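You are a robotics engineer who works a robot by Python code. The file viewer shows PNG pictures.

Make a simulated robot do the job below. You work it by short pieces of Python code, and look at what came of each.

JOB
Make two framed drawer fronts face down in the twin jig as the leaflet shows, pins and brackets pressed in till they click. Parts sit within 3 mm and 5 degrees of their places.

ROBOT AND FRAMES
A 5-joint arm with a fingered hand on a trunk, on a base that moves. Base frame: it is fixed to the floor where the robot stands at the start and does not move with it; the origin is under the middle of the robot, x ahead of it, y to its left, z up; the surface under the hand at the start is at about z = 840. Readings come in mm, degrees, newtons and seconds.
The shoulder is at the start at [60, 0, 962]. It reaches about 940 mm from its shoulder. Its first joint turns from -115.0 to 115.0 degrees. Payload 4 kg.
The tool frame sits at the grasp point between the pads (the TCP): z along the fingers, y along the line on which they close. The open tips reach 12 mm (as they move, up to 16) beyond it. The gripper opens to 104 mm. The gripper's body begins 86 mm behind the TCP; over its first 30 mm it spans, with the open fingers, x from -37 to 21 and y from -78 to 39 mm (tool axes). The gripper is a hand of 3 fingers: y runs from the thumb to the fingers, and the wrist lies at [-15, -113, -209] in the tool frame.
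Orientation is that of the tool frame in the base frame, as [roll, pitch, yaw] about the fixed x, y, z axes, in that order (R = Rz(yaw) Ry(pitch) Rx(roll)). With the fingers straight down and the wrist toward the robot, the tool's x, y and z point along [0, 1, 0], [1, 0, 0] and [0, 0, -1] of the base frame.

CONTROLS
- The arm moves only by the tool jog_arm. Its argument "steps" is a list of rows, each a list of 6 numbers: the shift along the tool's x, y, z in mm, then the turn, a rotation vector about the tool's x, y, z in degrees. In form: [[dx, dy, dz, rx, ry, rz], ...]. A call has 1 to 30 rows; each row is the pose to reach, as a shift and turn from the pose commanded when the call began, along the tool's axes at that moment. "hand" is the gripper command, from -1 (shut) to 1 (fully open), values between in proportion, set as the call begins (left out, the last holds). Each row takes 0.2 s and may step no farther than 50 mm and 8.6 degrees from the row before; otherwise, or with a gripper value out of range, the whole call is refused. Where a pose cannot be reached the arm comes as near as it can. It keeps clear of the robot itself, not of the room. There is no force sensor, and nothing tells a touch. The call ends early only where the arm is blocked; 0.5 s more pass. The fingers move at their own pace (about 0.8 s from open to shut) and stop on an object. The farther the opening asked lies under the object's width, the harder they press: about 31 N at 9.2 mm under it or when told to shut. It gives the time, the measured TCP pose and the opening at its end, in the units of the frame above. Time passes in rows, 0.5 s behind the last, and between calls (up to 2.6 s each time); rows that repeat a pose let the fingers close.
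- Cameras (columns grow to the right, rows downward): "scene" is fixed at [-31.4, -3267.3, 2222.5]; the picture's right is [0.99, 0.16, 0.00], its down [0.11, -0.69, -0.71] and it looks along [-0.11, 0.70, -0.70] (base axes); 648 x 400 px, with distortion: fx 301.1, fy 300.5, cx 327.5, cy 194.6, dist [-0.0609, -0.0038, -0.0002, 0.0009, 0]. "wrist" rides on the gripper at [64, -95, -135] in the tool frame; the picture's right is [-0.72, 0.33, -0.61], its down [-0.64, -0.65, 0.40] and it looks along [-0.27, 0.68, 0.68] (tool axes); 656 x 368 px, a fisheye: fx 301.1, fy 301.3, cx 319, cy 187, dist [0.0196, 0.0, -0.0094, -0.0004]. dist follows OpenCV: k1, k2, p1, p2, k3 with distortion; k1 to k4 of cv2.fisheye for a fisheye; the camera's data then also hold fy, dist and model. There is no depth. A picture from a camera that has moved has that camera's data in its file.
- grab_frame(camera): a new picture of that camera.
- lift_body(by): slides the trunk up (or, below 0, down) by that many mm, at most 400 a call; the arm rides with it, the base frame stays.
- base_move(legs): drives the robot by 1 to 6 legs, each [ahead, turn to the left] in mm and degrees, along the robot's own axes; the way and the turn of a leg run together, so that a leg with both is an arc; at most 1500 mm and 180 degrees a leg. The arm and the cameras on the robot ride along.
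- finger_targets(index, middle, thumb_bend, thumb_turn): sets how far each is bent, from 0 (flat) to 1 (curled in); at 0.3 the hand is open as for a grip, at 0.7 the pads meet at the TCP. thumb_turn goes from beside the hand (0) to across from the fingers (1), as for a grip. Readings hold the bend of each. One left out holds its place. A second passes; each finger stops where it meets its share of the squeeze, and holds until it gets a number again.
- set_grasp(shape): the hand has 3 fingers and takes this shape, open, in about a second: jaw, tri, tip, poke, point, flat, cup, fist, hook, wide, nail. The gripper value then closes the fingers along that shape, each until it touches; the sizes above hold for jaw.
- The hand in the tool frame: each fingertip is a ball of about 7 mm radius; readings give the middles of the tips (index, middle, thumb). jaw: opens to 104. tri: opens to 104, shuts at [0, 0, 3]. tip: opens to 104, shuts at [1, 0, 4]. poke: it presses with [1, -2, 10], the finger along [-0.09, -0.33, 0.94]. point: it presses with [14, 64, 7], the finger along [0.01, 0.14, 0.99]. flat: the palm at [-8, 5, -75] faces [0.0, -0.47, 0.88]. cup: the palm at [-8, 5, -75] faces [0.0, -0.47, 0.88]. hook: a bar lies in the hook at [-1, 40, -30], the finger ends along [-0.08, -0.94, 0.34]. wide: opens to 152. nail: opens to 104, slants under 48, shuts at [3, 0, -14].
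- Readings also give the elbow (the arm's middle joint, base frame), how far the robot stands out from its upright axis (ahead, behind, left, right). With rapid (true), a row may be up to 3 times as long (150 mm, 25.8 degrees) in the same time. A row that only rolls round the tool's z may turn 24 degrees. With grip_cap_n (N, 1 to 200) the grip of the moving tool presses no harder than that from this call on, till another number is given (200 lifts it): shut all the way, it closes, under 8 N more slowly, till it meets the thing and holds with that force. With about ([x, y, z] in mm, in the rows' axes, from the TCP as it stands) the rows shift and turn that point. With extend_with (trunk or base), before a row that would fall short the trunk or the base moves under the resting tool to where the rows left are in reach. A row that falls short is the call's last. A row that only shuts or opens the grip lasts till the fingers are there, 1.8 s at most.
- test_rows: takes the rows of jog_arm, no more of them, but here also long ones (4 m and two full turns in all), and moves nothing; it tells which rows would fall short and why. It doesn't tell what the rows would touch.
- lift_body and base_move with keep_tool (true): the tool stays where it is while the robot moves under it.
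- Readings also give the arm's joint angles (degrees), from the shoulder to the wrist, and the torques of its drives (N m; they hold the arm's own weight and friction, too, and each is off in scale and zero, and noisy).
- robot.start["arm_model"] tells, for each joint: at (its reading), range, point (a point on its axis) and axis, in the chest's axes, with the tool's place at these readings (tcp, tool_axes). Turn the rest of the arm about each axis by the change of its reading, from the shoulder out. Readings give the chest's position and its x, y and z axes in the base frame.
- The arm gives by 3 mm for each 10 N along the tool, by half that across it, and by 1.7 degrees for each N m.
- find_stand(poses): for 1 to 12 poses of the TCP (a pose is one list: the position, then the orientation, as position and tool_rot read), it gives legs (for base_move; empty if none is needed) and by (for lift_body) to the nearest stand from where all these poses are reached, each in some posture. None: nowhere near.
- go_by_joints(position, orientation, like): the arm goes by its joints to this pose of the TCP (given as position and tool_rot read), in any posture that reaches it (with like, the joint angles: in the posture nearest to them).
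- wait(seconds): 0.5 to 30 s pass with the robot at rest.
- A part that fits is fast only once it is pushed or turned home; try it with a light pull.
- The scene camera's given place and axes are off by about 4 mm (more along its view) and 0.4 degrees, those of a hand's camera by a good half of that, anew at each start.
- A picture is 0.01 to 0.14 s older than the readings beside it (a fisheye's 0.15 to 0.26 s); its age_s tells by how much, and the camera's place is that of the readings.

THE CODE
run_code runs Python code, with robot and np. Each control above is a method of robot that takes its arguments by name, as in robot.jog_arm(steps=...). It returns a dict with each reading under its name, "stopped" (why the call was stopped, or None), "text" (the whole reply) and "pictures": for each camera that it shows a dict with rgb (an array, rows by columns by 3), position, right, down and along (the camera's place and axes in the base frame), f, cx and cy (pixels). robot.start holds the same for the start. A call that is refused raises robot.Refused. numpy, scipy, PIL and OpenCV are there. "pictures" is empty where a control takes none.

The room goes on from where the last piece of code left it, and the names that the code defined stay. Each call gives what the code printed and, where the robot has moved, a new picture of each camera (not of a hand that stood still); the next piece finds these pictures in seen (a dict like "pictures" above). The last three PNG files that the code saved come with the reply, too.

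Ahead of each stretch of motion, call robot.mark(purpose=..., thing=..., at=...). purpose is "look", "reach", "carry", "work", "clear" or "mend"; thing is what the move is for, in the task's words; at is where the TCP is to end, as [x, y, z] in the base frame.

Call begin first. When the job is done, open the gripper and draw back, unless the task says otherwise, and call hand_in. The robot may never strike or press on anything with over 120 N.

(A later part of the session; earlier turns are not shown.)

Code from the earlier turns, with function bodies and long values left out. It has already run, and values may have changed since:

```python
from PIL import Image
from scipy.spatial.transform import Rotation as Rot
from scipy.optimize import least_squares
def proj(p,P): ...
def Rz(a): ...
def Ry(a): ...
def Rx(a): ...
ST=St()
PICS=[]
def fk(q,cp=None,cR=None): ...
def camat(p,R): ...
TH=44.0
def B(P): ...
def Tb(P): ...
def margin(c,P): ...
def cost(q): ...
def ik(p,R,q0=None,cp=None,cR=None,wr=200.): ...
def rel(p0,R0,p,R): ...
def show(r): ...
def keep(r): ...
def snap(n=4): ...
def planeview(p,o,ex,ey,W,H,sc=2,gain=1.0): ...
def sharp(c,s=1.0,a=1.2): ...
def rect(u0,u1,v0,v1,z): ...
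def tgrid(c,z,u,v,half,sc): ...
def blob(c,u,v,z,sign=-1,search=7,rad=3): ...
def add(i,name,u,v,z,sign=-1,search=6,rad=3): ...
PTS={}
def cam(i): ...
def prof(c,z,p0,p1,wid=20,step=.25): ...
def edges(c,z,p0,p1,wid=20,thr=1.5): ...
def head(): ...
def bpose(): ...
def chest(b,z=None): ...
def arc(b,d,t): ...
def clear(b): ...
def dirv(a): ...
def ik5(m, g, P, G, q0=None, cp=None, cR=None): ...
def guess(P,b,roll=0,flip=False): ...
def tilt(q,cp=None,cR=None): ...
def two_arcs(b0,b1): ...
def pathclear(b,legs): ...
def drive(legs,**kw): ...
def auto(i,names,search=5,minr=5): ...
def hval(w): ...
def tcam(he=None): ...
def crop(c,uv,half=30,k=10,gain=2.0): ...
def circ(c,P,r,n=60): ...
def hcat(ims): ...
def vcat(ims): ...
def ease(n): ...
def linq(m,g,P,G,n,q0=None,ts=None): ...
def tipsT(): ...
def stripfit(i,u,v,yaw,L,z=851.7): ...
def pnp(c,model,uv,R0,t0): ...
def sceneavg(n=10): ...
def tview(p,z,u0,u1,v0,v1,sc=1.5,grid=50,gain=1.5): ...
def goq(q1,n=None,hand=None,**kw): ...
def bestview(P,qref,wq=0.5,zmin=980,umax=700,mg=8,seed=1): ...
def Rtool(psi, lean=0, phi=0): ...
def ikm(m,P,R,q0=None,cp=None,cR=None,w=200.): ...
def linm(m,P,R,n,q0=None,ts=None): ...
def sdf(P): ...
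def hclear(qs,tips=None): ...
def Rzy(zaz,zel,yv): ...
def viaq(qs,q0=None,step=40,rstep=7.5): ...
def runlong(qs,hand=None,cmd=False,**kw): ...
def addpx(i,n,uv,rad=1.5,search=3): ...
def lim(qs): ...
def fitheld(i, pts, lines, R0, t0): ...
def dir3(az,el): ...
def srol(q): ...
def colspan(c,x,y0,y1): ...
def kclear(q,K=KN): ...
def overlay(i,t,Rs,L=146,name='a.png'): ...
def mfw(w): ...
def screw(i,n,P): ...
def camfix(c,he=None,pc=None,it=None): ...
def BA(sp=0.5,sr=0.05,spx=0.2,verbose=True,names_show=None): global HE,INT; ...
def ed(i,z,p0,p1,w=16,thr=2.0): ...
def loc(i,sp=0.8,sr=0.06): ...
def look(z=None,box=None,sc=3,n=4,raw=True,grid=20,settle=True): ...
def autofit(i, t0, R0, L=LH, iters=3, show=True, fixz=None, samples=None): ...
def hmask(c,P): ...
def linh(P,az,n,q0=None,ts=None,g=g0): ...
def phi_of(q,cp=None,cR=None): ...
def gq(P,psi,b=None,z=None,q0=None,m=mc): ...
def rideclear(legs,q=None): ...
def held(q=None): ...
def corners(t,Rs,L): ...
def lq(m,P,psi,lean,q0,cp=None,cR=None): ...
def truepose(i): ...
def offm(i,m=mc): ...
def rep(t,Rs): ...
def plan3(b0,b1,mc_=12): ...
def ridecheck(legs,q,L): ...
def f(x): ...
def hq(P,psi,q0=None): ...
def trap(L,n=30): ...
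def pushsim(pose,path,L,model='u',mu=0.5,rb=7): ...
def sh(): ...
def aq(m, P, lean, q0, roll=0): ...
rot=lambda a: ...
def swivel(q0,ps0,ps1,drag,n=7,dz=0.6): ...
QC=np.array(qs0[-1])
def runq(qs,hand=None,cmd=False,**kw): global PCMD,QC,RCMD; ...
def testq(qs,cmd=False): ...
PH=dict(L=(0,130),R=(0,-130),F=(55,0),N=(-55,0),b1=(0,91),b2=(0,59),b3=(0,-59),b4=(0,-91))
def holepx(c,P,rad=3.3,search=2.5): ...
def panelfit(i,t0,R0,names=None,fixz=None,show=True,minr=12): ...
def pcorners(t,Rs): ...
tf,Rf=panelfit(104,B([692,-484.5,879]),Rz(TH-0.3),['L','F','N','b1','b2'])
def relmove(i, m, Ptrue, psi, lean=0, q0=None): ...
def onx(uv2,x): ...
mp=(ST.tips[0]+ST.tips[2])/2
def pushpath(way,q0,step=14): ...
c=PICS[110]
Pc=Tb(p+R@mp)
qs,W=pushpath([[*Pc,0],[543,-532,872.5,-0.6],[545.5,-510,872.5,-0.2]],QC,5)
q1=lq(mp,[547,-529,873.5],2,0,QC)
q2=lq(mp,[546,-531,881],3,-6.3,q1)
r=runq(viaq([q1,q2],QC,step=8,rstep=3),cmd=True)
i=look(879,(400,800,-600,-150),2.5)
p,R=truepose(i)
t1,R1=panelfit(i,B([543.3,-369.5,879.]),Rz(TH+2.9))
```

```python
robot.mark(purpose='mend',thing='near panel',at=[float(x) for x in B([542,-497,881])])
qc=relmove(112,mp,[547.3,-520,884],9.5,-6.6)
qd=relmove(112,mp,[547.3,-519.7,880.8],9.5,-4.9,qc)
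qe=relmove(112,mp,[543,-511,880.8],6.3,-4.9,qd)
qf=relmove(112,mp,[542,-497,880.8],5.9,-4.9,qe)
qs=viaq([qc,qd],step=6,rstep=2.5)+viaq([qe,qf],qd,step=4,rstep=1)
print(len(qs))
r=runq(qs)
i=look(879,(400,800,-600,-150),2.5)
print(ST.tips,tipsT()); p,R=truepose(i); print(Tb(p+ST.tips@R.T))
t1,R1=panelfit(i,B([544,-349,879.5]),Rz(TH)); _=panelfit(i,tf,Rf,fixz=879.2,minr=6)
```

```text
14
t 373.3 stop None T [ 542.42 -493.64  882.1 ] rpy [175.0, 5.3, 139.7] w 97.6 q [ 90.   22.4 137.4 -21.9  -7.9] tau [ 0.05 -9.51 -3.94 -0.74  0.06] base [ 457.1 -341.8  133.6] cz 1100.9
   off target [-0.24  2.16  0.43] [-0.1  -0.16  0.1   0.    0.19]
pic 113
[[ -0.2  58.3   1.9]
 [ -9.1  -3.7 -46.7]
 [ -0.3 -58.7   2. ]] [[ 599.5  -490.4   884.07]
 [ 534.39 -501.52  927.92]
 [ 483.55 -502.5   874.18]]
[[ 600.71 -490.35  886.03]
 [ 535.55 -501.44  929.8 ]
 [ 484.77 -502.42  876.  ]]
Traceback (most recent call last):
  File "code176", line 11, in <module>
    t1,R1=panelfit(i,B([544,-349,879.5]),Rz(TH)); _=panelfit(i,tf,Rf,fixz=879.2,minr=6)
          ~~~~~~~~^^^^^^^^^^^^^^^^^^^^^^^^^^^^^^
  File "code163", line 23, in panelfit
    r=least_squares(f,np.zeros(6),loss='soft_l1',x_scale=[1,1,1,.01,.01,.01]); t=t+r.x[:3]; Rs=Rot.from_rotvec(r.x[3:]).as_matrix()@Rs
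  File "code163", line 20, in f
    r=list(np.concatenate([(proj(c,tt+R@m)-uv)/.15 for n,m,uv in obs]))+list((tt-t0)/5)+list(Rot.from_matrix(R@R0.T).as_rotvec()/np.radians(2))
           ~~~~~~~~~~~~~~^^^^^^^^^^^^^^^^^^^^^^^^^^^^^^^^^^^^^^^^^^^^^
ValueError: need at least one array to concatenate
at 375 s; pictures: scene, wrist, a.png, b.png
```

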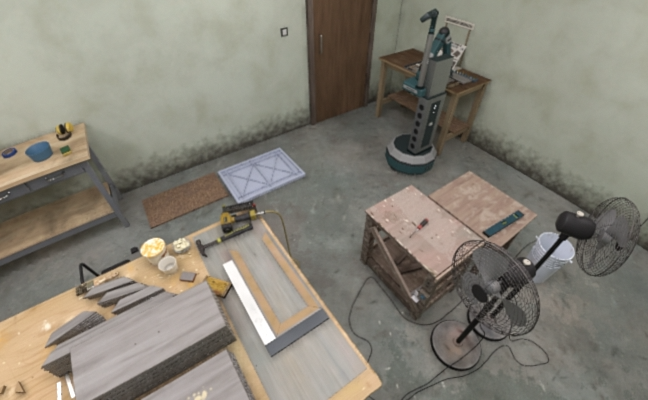

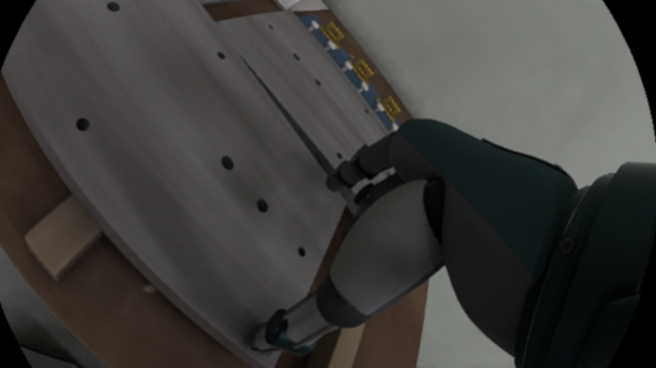

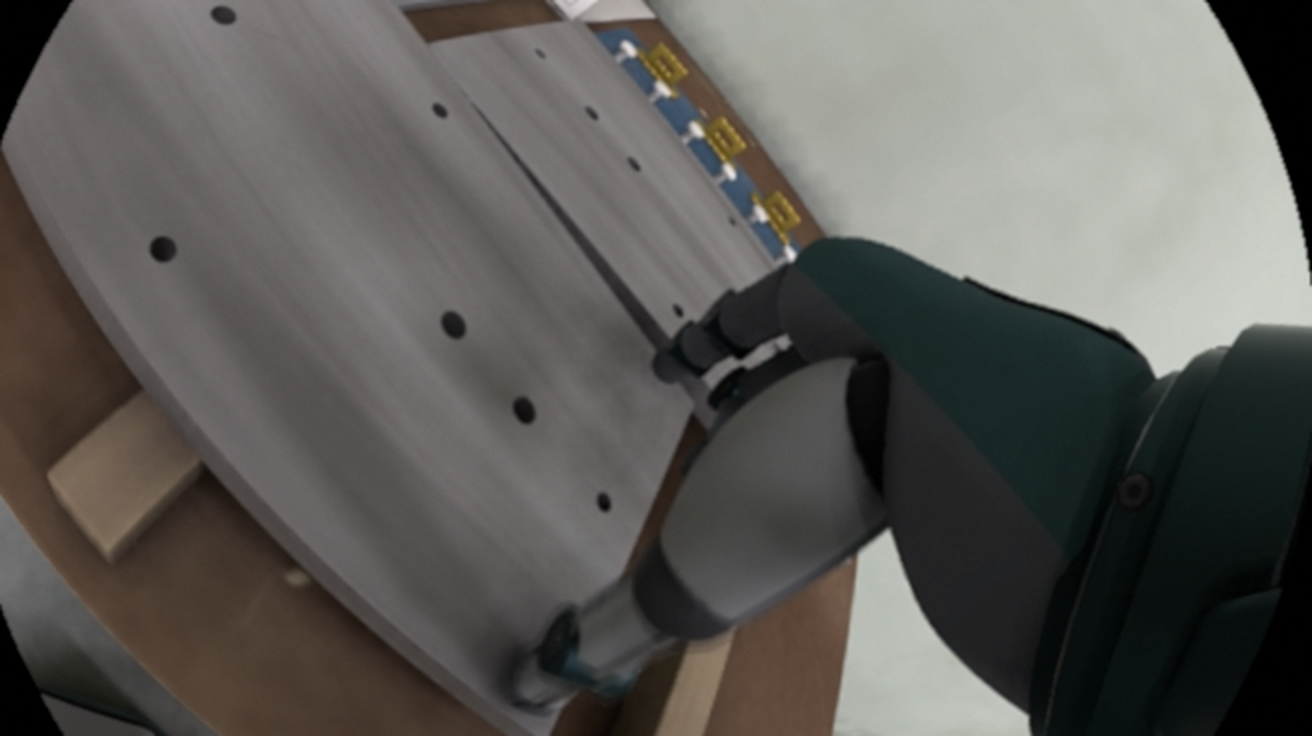

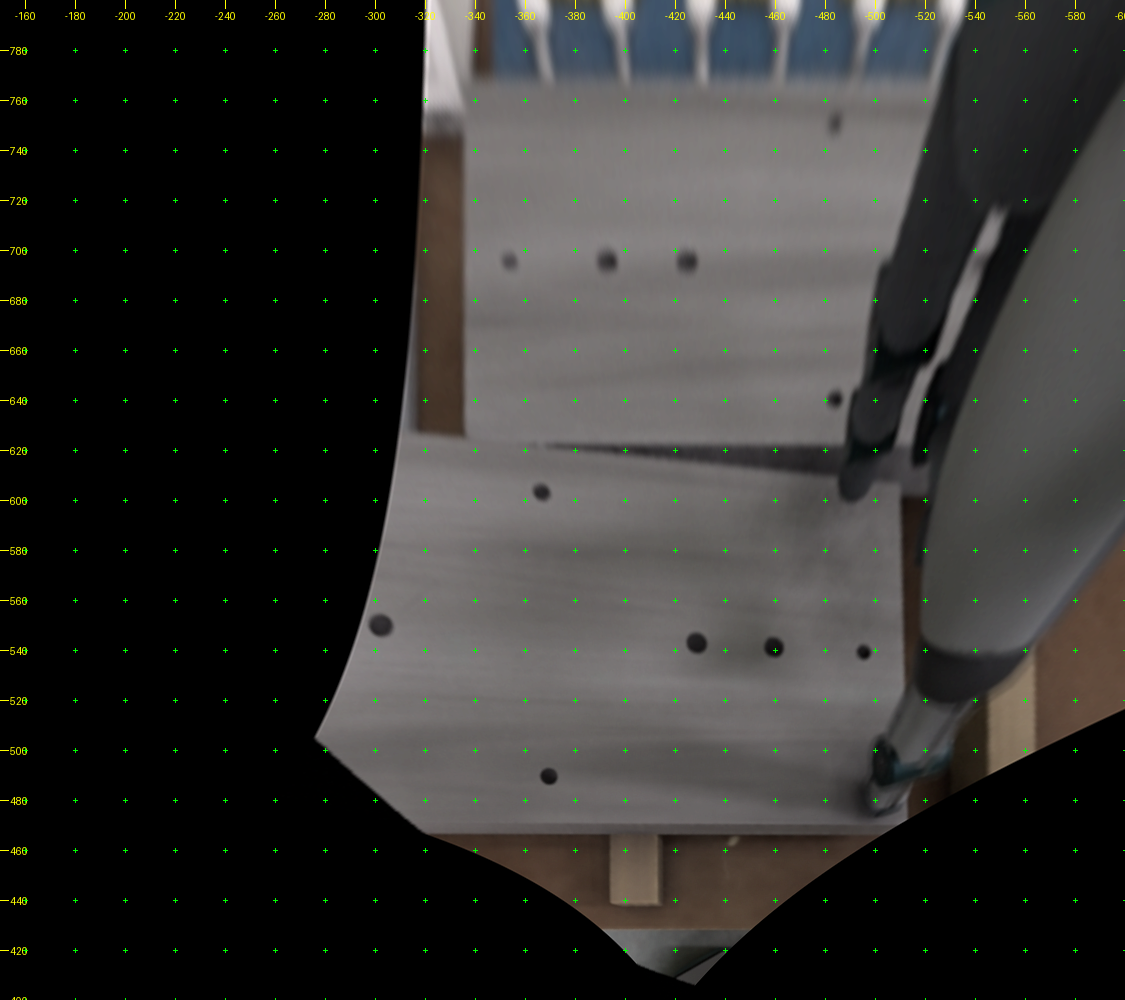

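```python
def panelpix(i,pix,t0,R0):
    # first pose from hand-picked pixels (2x picture)
    c=cam(i)
    def f(x):
        R=Rot.from_rotvec(x[3:]).as_matrix()@R0
        return np.concatenate([proj(c,t0+x[:3]+R@np.array([*PH[n],0.]))-(np.array(p)/2-.25) for n,p in pix.items()])
    r=least_squares(f,np.zeros(6),x_scale=[1,1,1,.01,.01,.01]); print(r.fun.round(1))
    return t0+r.x[:3],Rot.from_rotvec(r.x[3:]).as_matrix()@R0
ta,Ra=panelpix(113,dict(N=(163,249),F=(440,110),b2=(223,15),b3=(453,325),b4=(524,410),R=(603,502)),B([544,-369,882]),Rz(TH))
t1,R1=panelfit(113,ta,Ra); _=panelfit(113,tf,Rf,fixz=879.2,minr=6)
for a,b in((-73,148),(73,148),(-73,-148),(73,-148)): print(Tb(t1+R1@[a,b,0]),Tb(t1+R1@[a,b,-15]))
```

```text
[-0.2  0.1 -0.   0.2  0.1 -0.1  0.2 -0.1 -0.1  0.   0.  -0.1]
panel [ 542.75 -369.93  882.29] yaw 1.08 far-up 0.34 left-up 4.67 ['R', 'F', 'N', 'b2', 'b3', 'b4'] [ 0.   0.   0.2  0.4  0.   0.  -0.1 -0.1 -0.1 -0.  -0.  -0.1]
panel [ 694.67 -484.16  879.24] yaw -0.16 far-up -0.00 left-up -0.02 ['L', 'F', 'N', 'b1', 'b2', 'b3'] [ 0.1  0.1  0.1  0.3  0.   0.2 -0.1 -0.1 -0.  -0.1 -1.6 -4.1]
[ 466.92 -223.82  893.9 ] [ 466.98 -222.6   878.95]
[ 612.89 -221.08  894.77] [ 612.96 -219.85  879.82]
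[ 472.61 -518.78  869.82] [ 472.68 -517.56  854.87]
[ 618.58 -516.04  870.69] [ 618.65 -514.82  855.74]
at 375 s; pictures: none, as the robot has not moved
```

```python
robot.mark(purpose='mend',thing='near panel',at=[float(x) for x in B([544,-531,873])])
qa=relmove(113,mp,[542.7,-497,892],5.5,-1.5)
qb=relmove(113,mp,[543.5,-522,892],2,0,qa)
qc=relmove(113,mp,[544,-531,885],0.5,0,qb)
qd=relmove(113,mp,[544,-531,874],0,0,qc)
qs=viaq([qa],step=3,rstep=2.5)+viaq([qb,qc,qd],qa,step=10,rstep=2.5)
print(len(qs))
r=runq(qs)
i=look(879,(400,800,-600,-150),2.5)
print(ST.tips,tipsT()); p,R=truepose(i); print(Tb(p+ST.tips@R.T))
t1,R1=panelfit(i,B([543,-370,879.3]),Rz(TH+1)@Rx(-.9)); _=panelfit(i,tf,Rf,fixz=879.2,minr=6)
print(pcorners(t1,R1))
```

```text
11
t 378.5 stop None T [ 545.48 -531.07  873.2 ] rpy [179.9, 3.9, 134.3] w 95.4 q [ 94.5  23.9 133.5 -14.7  -6.5] tau [ -0.33 -11.6   -4.22  -0.91   0.02] base [ 457.2 -342.   133.6] cz 1100.9
   off target [ 0.79  0.87 -0.74] [-0.14  0.19 -0.01 -0.38 -0.26]
pic 114
[[ -0.2  58.3   1.9]
 [ -9.1  -3.7 -46.7]
 [  0.3 -60.6   2.1]] [[ 602.76 -530.    871.95]
 [ 540.7  -535.95  920.92]
 [ 483.86 -530.28  871.48]]
[[ 602.93 -530.84  873.57]
 [ 540.76 -536.6   922.42]
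 [ 484.03 -530.88  872.86]]
panel [ 542.09 -369.01  878.24] yaw 1.18 far-up 0.42 left-up -1.11 ['R', 'F', 'N', 'b3', 'b4'] [ 0.   0.1 -0.   0.   0.   0.   0.1 -0.1 -0.   0. ]
panel [ 694.65 -484.92  879.11] yaw -0.02 far-up 0.02 left-up -0.01 ['F', 'N', 'b1', 'b2', 'b3'] [-0.   0.1  0.1 -0.  -0.  -0.2 -0.1 -0.1  0.1  0.1]
[[ 612.16 -219.85  860.92]
 [ 466.2  -222.85  859.85]
 [ 472.24 -518.74  865.57]
 [ 618.21 -515.74  866.64]]
at 381 s; pictures: scene, wrist, a.png, b.png
```

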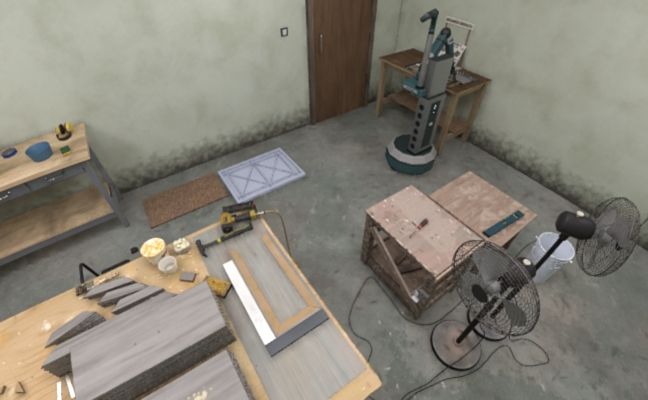

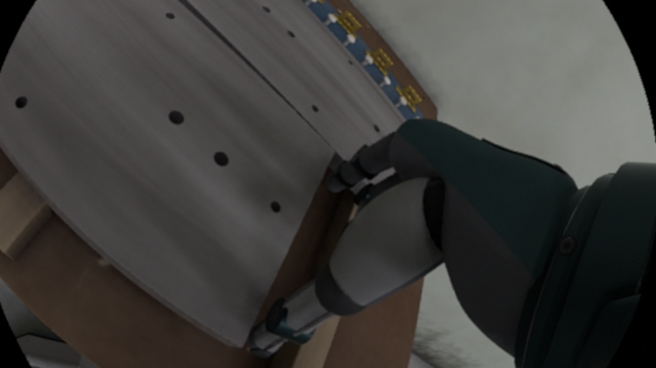

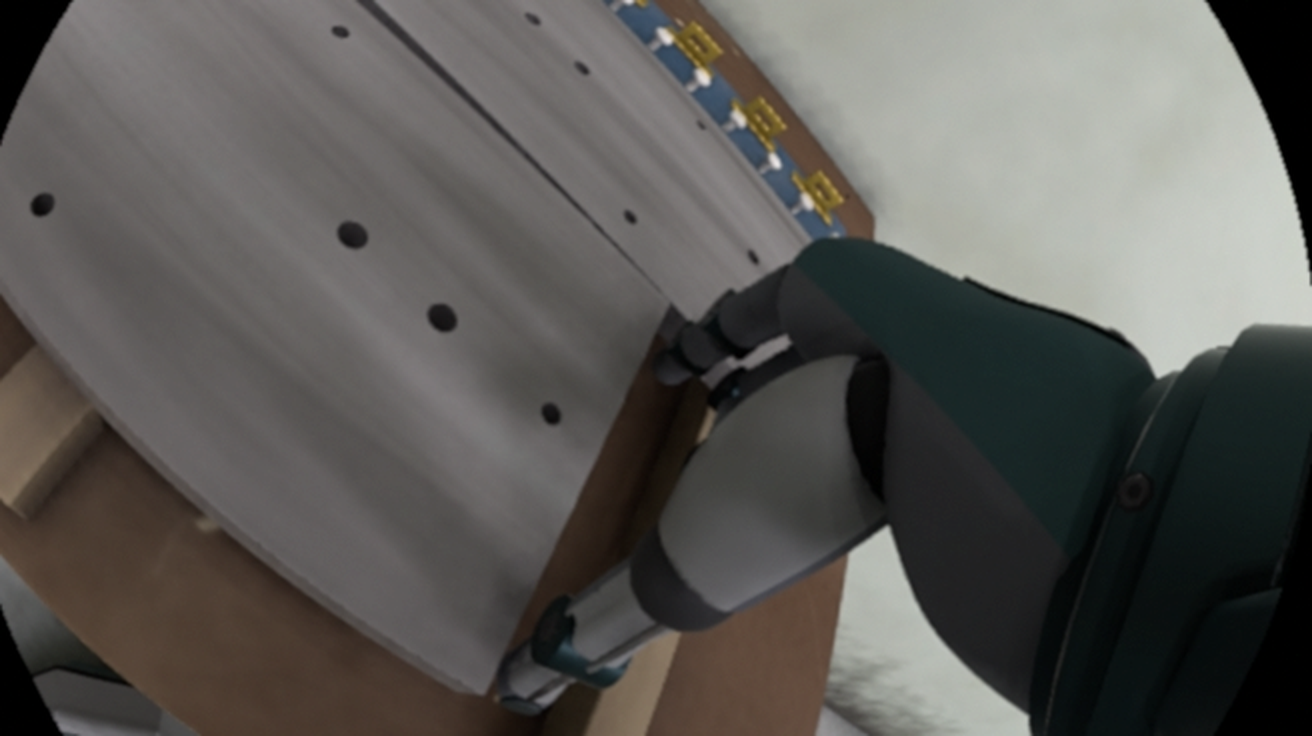

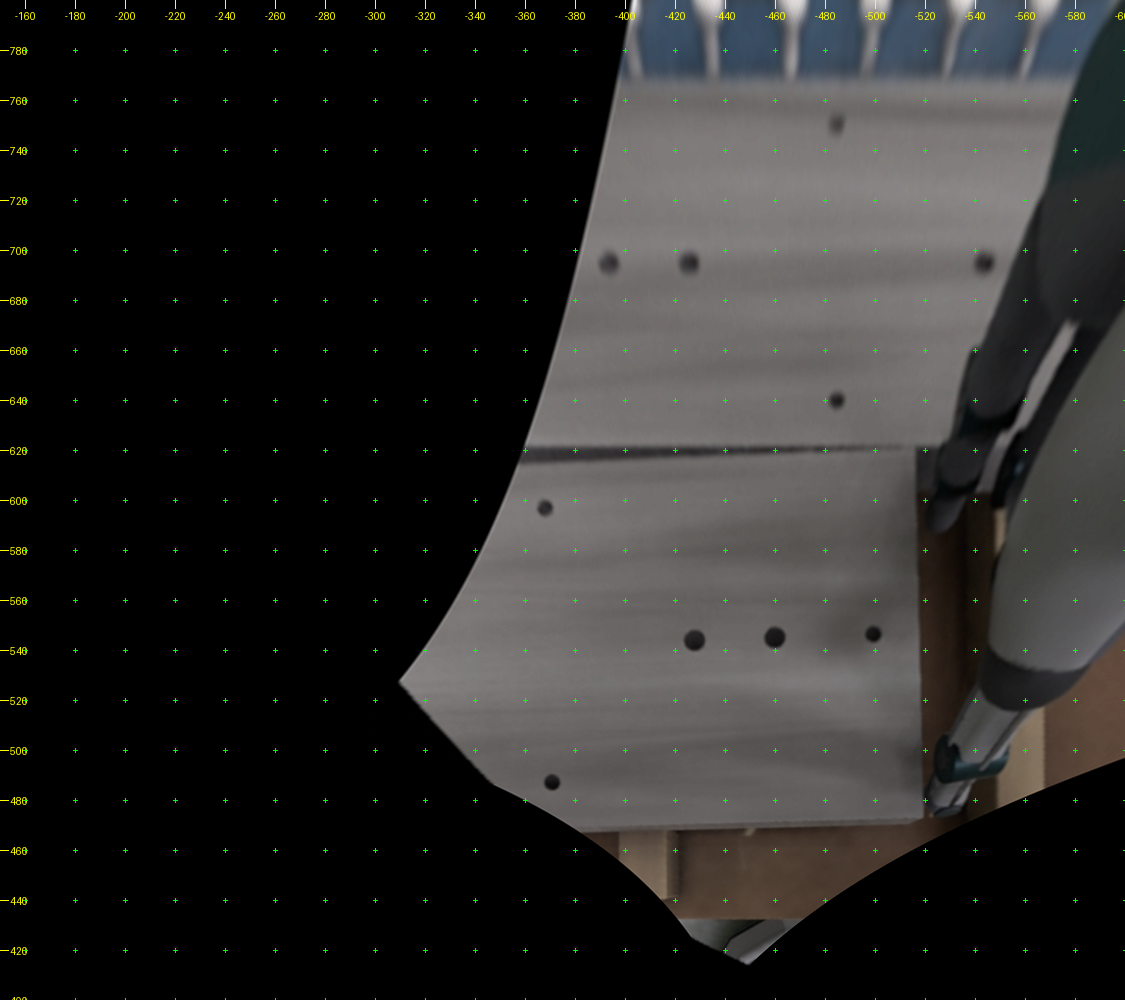

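```python
robot.mark(purpose='carry',thing='near panel',at=[float(x) for x in B([540,-510,873])])
qa=relmove(114,mp,[543,-525,873.6],-0.5,0.2)
qb=relmove(114,mp,[539,-510,873.6],-0.7,0.2,qa)
qs=viaq([qa,qb],step=4,rstep=2.5)
r=runq(qs)
i=look(879,(400,800,-600,-150),2.5)
print(ST.tips,tipsT()); p,R=truepose(i); print(Tb(p+ST.tips@R.T))
t1,R1=panelfit(i,B([541,-355,878.3]),Rz(TH)@Rx(-1.1)); _=panelfit(i,tf,Rf,fixz=879.2,minr=6)
print(pcorners(t1,R1))
```

```text
t 383.1 stop None T [ 540.94 -510.15  874.7 ] rpy [-179.5, 1.5, 133.4] w 92.8 q [ 92.3  23.3 134.2 -14.1  -2.5] tau [ -1.52 -11.53  -4.24  -0.8    0.17] base [ 457.2 -342.   133.6] cz 1101.4
   off target [ 0.65 -0.14  0.36] [ 0.06  0.04 -0.1   0.18 -0.03]
pic 115
[[ -0.2  58.3   1.9]
 [ -9.1  -3.7 -46.7]
 [  1.1 -58.8   1.2]] [[ 599.05 -510.3   872.23]
 [ 537.34 -517.27  921.51]
 [ 481.98 -507.71  873.78]]
[[ 598.85 -512.24  873.32]
 [ 537.12 -519.02  922.6 ]
 [ 481.79 -509.25  874.88]]
panel [ 543.87 -354.8   878.22] yaw -1.30 far-up 0.23 left-up -0.86 ['R', 'F', 'N', 'b2', 'b3', 'b4'] [ 0.1  0.  -0.1  0.1 -0.   0.1  0.1 -0.1  0.  -0.  -0.1 -0. ]
panel [ 694.16 -485.97  879.12] yaw -0.15 far-up -0.01 left-up -0.10 ['F', 'N', 'b1', 'b2', 'b3'] [ 0.2 -0.1  0.4  0.1 -0.  -0.1 -0.  -0.2 -0.5  1.6]
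[[ 620.27 -208.74  861.28]
 [ 474.31 -205.43  860.71]
 [ 467.58 -501.32  865.17]
 [ 613.54 -504.63  865.74]]
at 385 s; pictures: scene, wrist, a.png, b.png
```

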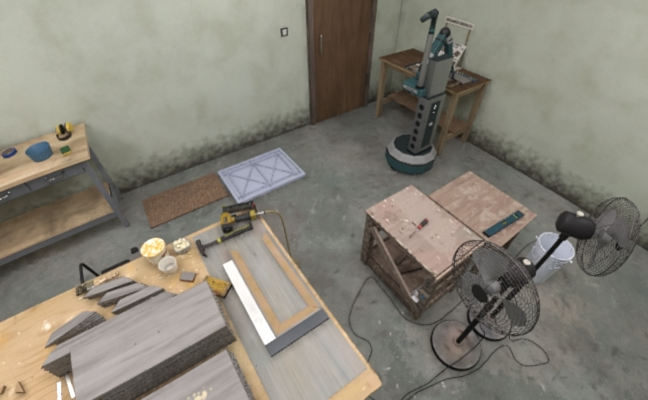

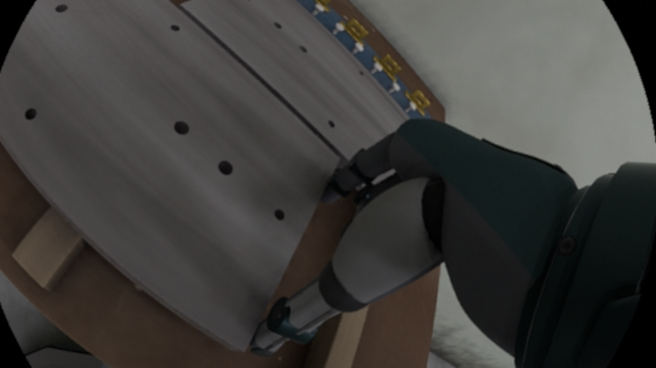

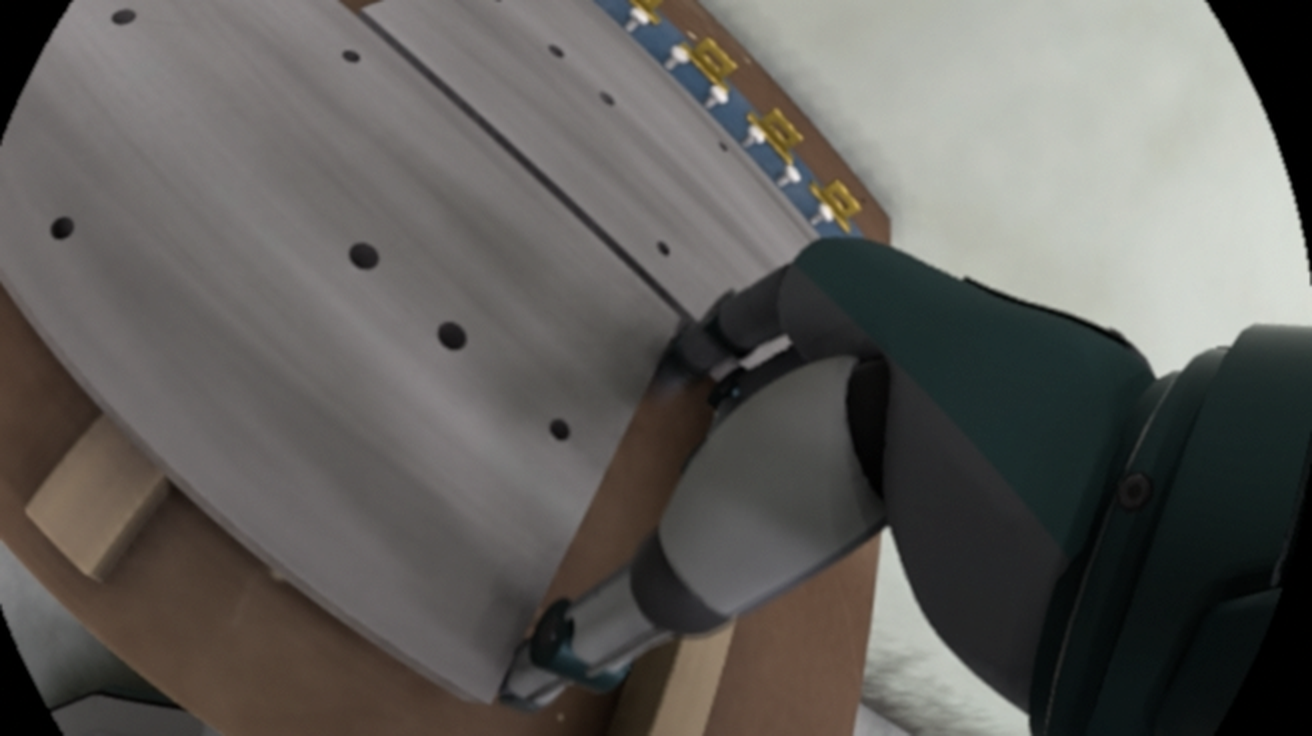

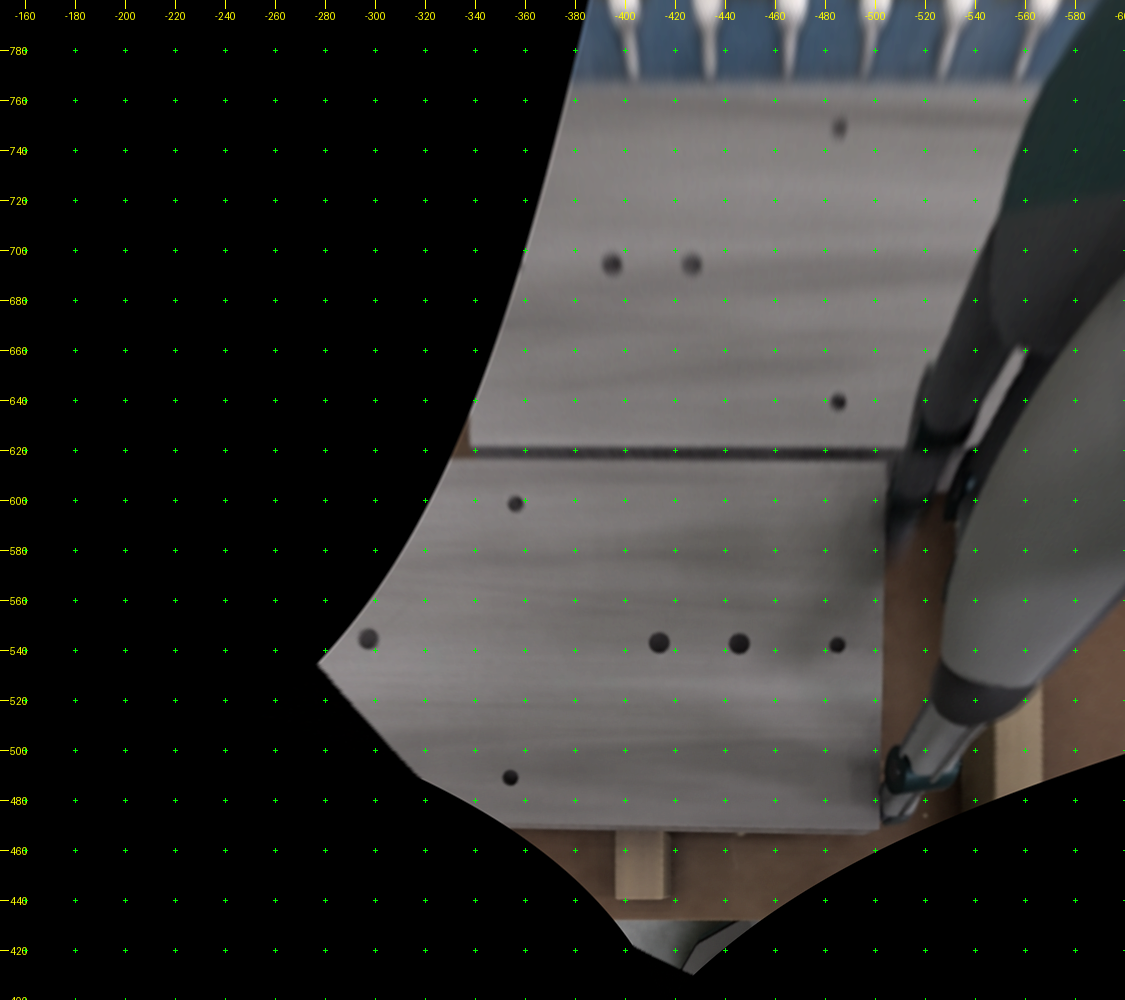

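```python
robot.mark(purpose='carry',thing='near panel',at=[float(x) for x in B([543,-305,869])])
p,R=fk(ST.q); Pc=Tb(p+R@mp); print(Pc)
qs,W=pushpath([[*Pc,-0.5],[542.5,-470,872.3,0.4],[543,-355,872,0.3],[543,-305,869,0.3]],ST.q,12)
print(len(qs))
r=runq(qs)
i=look(876,(400,800,-420,60),2.3)
print(ST.tips,tipsT()); p,R=truepose(i); print(Tb(p+ST.tips@R.T))
t1,R1=panelfit(i,B([544,-149,876.3]),Rz(TH))
print(pcorners(t1,R1))
```

```text
[ 539.41 -509.36  872.47]
phi end -15.765051618563616
19
t 390.1 stop None T [ 544.05 -307.26  871.9 ] rpy [179.7, -16.0, 134.1] w 85.9 q [ 69.7  28.2 129.7 -18.   25.3] tau [ -1.35 -12.43  -4.34  -0.94   0.09] base [ 457.2 -342.   133.6] cz 1101.4
   off target [-0.11 -1.08  0.84] [ 0.13 -0.16  0.33 -0.49  0.19]
pic 116
[[  0.4  48.2   5.3]
 [ -9.1  -3.7 -46.7]
 [  1.7 -58.4   1.2]] [[ 593.31 -304.56  867.67]
 [ 541.13 -328.07  914.71]
 [ 486.69 -304.5   871.31]]
[[ 592.55 -304.56  867.67]
 [ 540.42 -327.95  914.82]
 [ 485.94 -304.21  871.56]]
panel [ 545.65 -149.05  876.32] yaw -1.53 far-up 0.17 left-up -0.04 ['L', 'R', 'F', 'N', 'b1', 'b2', 'b3', 'b4'] [-0.   0.  -0.   0.2 -0.1 -0.  -0.   0.   0.   0.   0.1 -0.   0.1 -0.  -0.  -0.2]
[[ 622.61   -3.06  861.43]
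 [ 476.66    0.83  861.01]
 [ 468.77 -295.07  861.21]
 [ 614.72 -298.96  861.64]]
at 392 s; pictures: scene, wrist, a.png, b.png
```

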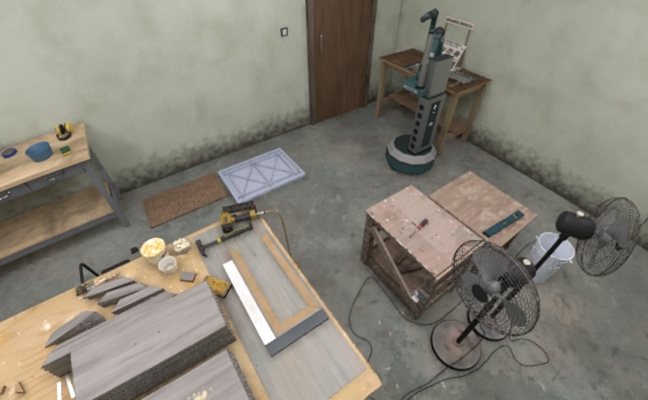

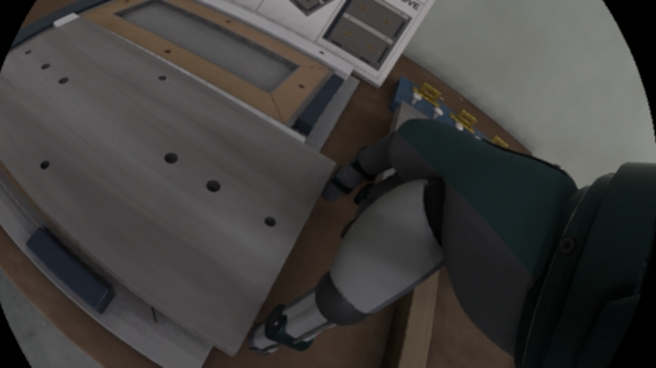

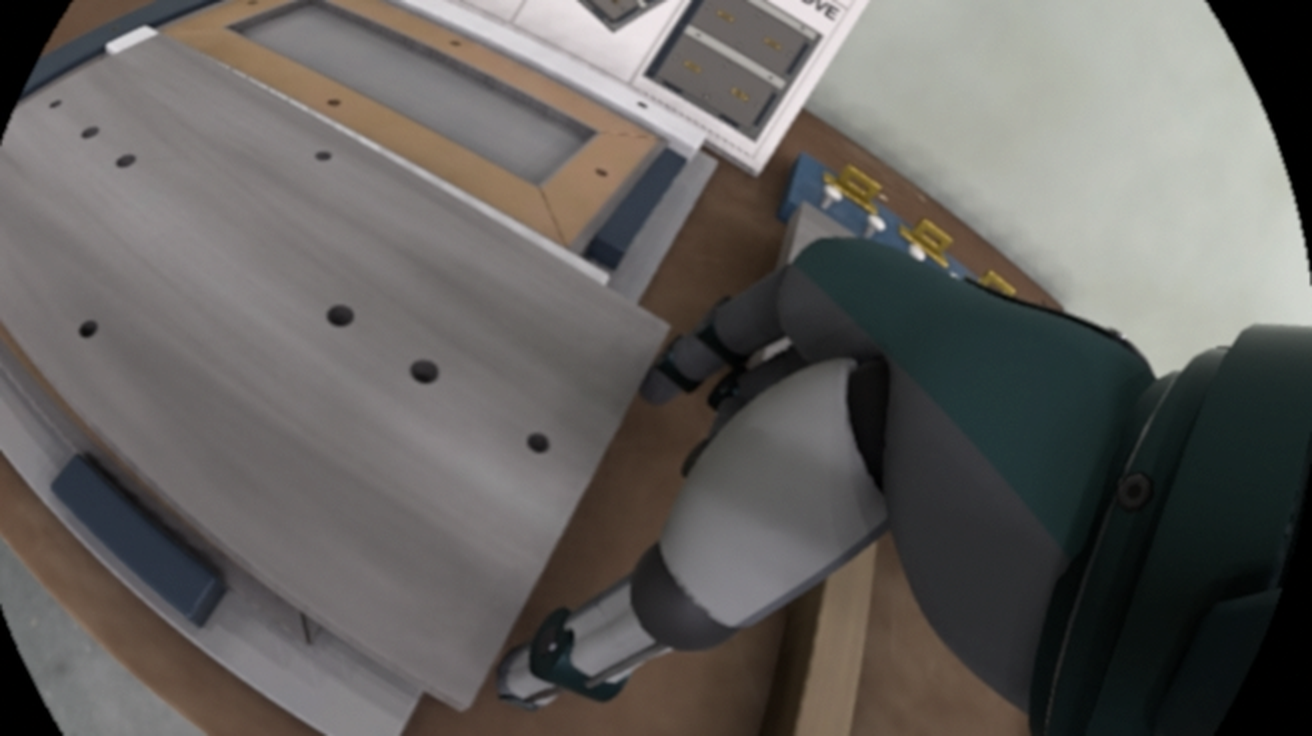

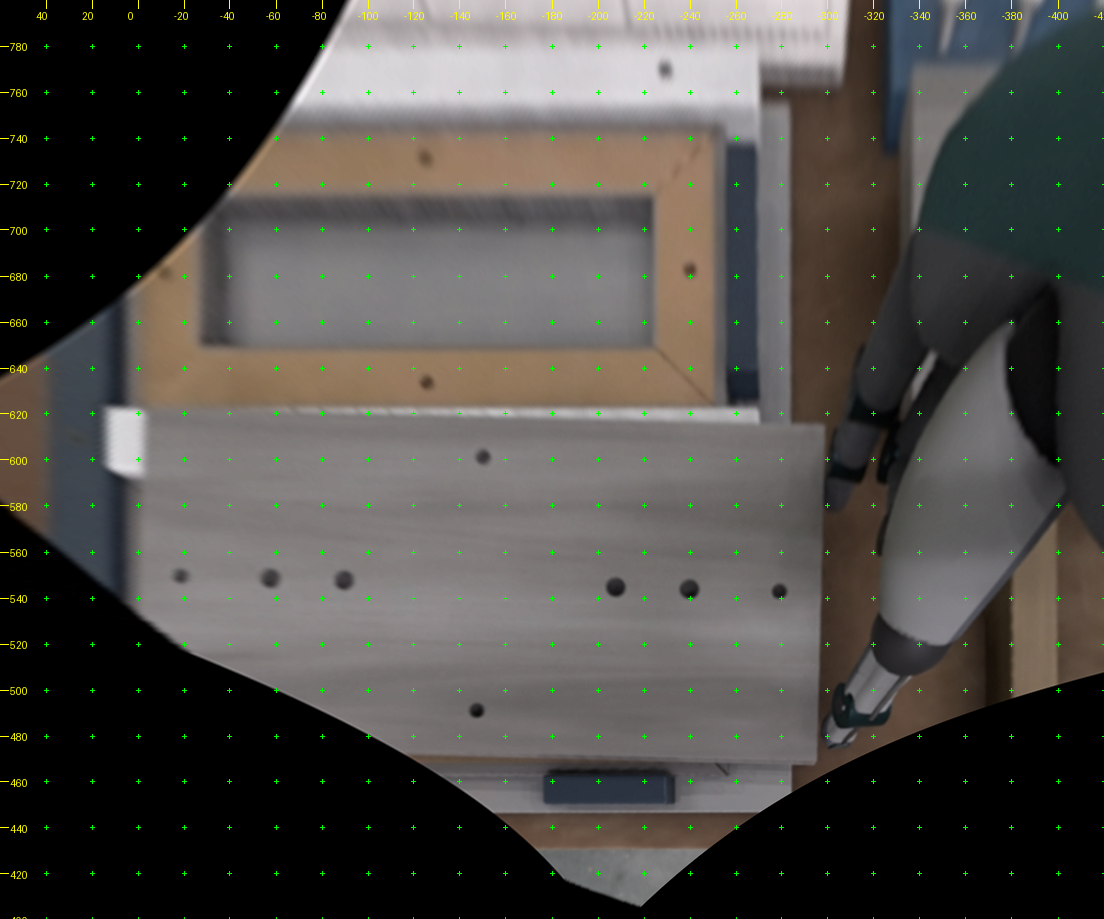

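```python
print({k:Tb(v).round(1).tolist() for k,v in PTS.items()})
c=cam(116)
for n,P in dict(N=(658.9,-105),F=(770,-104.5),R=(714.5,-236.3),L=(714.5,24.7)).items():
    b=blob(c,P[0],P[1],856.5,-1,6,3); print(n,None if b is None else (b[1]-np.array(P),b[2]))
auto(116,['fR'])
tview(c,861.3,430,830,-300,80,2.6,grid=20).save('b.png')
```

```text
{'pfL': [691.5, -354.8, 879.5], 'pfb1': [691.5, -393.8, 879.5], 'pfb2': [691.5, -425.7, 879.5], 'pfb3': [691.5, -542.8, 879.7], 'pfb4': [691.4, -574.4, 879.6], 'pfR': [691.9, -613.1, 879.8], 'pfF': [746.0, -483.4, 880.1], 'pfN': [637.2, -484.7, 879.1], 'pnL': [501.9, -355.4, 879.3], 'mR': [627.0, -225.3, 861.8], 'sp1': [510.5, -295.7, 842.1], 'fR': [802.5, -224.9, 861.6], 'fL': [802.7, 5.3, 861.1], 'L1': [660.7, 137.0, 849.8], 'sp2': [468.4, 125.7, 841.1], 'sp3': [442.4, 105.6, 841.1], 'mL': [626.5, 5.0, 860.9], 'L2': [688.6, 322.9, 849.9], 'L3': [661.0, 406.5, 850.5], 'L4': [885.8, 306.3, 850.0], 'S1': [519.2, 246.8, 849.8], 'S2': [734.7, 237.1, 849.9], 'S3': [951.7, 214.3, 849.2], 'S4': [980.6, 398.6, 850.5], 'sp5': [623.4, 216.3, 840.7], 'sp6': [721.9, 273.0, 840.9], 'sp7': [721.2, 194.0, 840.7], 'sp8': [571.0, 83.1, 841.4], 'sp9': [501.2, 183.9, 840.7], 'sp10': [817.4, 185.1, 841.5], 'pnb1': [501.8, -394.6, 879.2], 'pnb2': [501.9, -426.3, 879.4], 'pnb3': [502.7, -543.5, 879.7], 'pnF': [557.2, -484.6, 879.5], 'pnN': [447.6, -484.9, 879.8], 'L1b': [564.6, -308.7, 849.8], 'L1c': [545.6, -320.8, 851.3], 'sc1': [475.4, 57.6, 861.3], 'sc2': [626.2, 58.1, 861.2], 'sc3': [786.8, 58.6, 861.2]}
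N (array([-0.51,  0.28]), np.float32(15.467098))
F (array([-1.  ,  0.54]), np.float32(9.631832))
R (array([-0.55,  1.76]), np.float32(15.340343))
L None
fR [-1.22  0.87] 25.1 |
at 392 s; pictures: b.png
```

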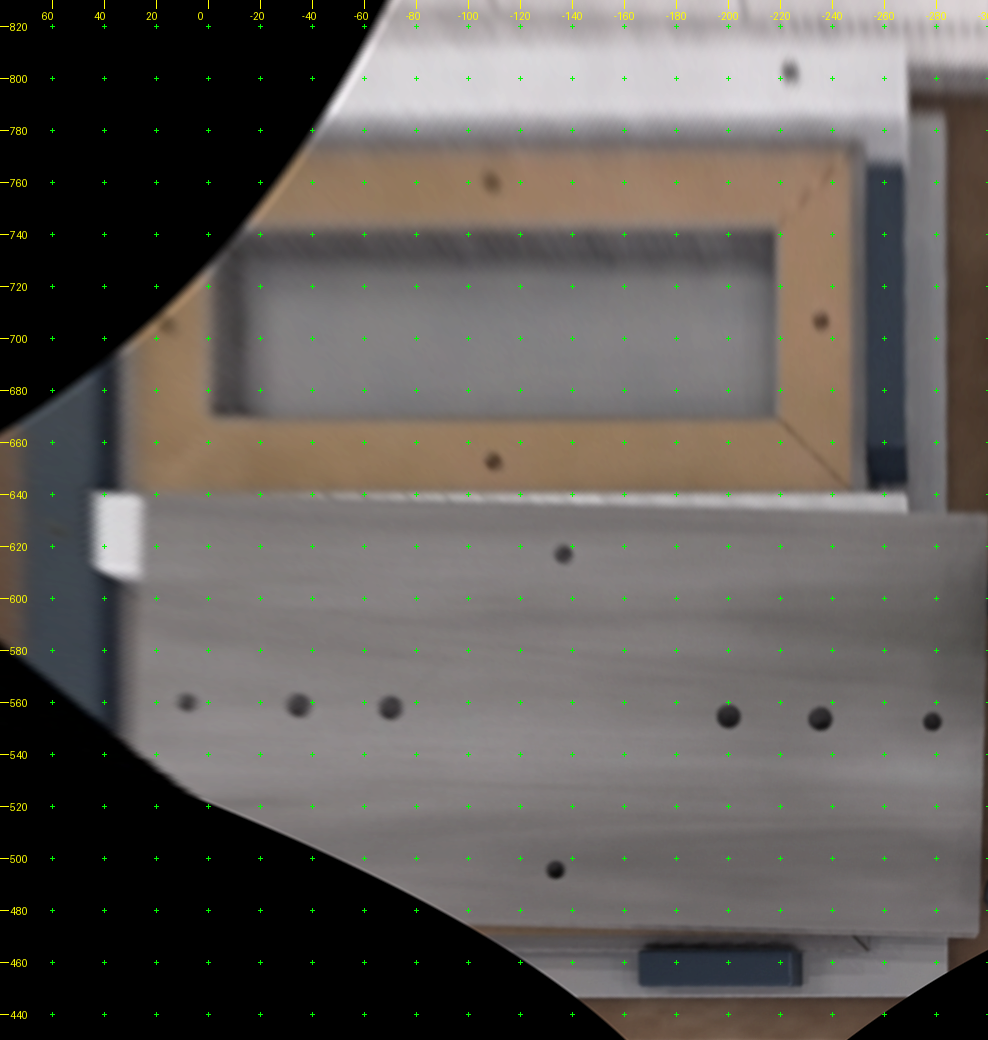

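```python
robot.mark(purpose='carry',thing='near panel',at=[float(x) for x in B([542.5,-259,870.3])])
qa=relmove(116,mp,[542.5,-290,870.5],1.3,0.2)
qb=relmove(116,mp,[542.5,-259.3,870.3],1.3,0.2,qa)
qs=viaq([qa,qb],step=7,rstep=2.5)
r=runq(qs,hand=1)
i=look(874,(400,800,-340,100),2.5)
print(ST.tips,tipsT()); p,R=truepose(i); print(Tb(p+ST.tips@R.T))
t1,R1=panelfit(i,B([543,-105,874.5]),Rz(TH)@Ry(-1.8))
print(pcorners(t1,R1))
```

```text
t 394.7 stop None T [ 544.68 -262.56  872.8 ] rpy [-179.7, -18.7, 135.4] w 89.2 q [ 65.1  30.  126.4 -17.1  29.4] tau [ -2.59 -12.88  -5.31  -1.1    0.12] base [ 457.2 -342.   133.6] cz 1101.4
   off target [ 0.65 -0.95  0.85] [ 0.08 -0.13 -0.1   0.38 -0.16]
pic 117
[[ -0.1  48.2   4.8]
 [ -9.1  -3.7 -46.7]
 [  0.6 -60.1   0.6]] [[ 592.81 -258.51  868.06]
 [ 541.78 -284.85  914.19]
 [ 484.59 -262.03  872.71]]
[[ 592.53 -259.38  869.44]
 [ 541.47 -285.64  915.6 ]
 [ 484.3  -262.67  874.19]]
panel [ 539.51 -106.52  877.11] yaw 1.06 far-up 1.73 left-up -0.99 ['L', 'R', 'F', 'N', 'b1', 'b2', 'b3', 'b4'] [-0.  -0.  -0.   0.2 -0.1  0.1 -0.   0.1  0.   0.   0.  -0.   0.1 -0.2 -0.  -0.1]
[[ 610.25   42.54  861.77]
 [ 464.34   39.83  857.37]
 [ 469.68 -256.08  862.46]
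 [ 615.59 -253.37  866.86]]
at 397 s; pictures: scene, wrist, a.png, b.png
```

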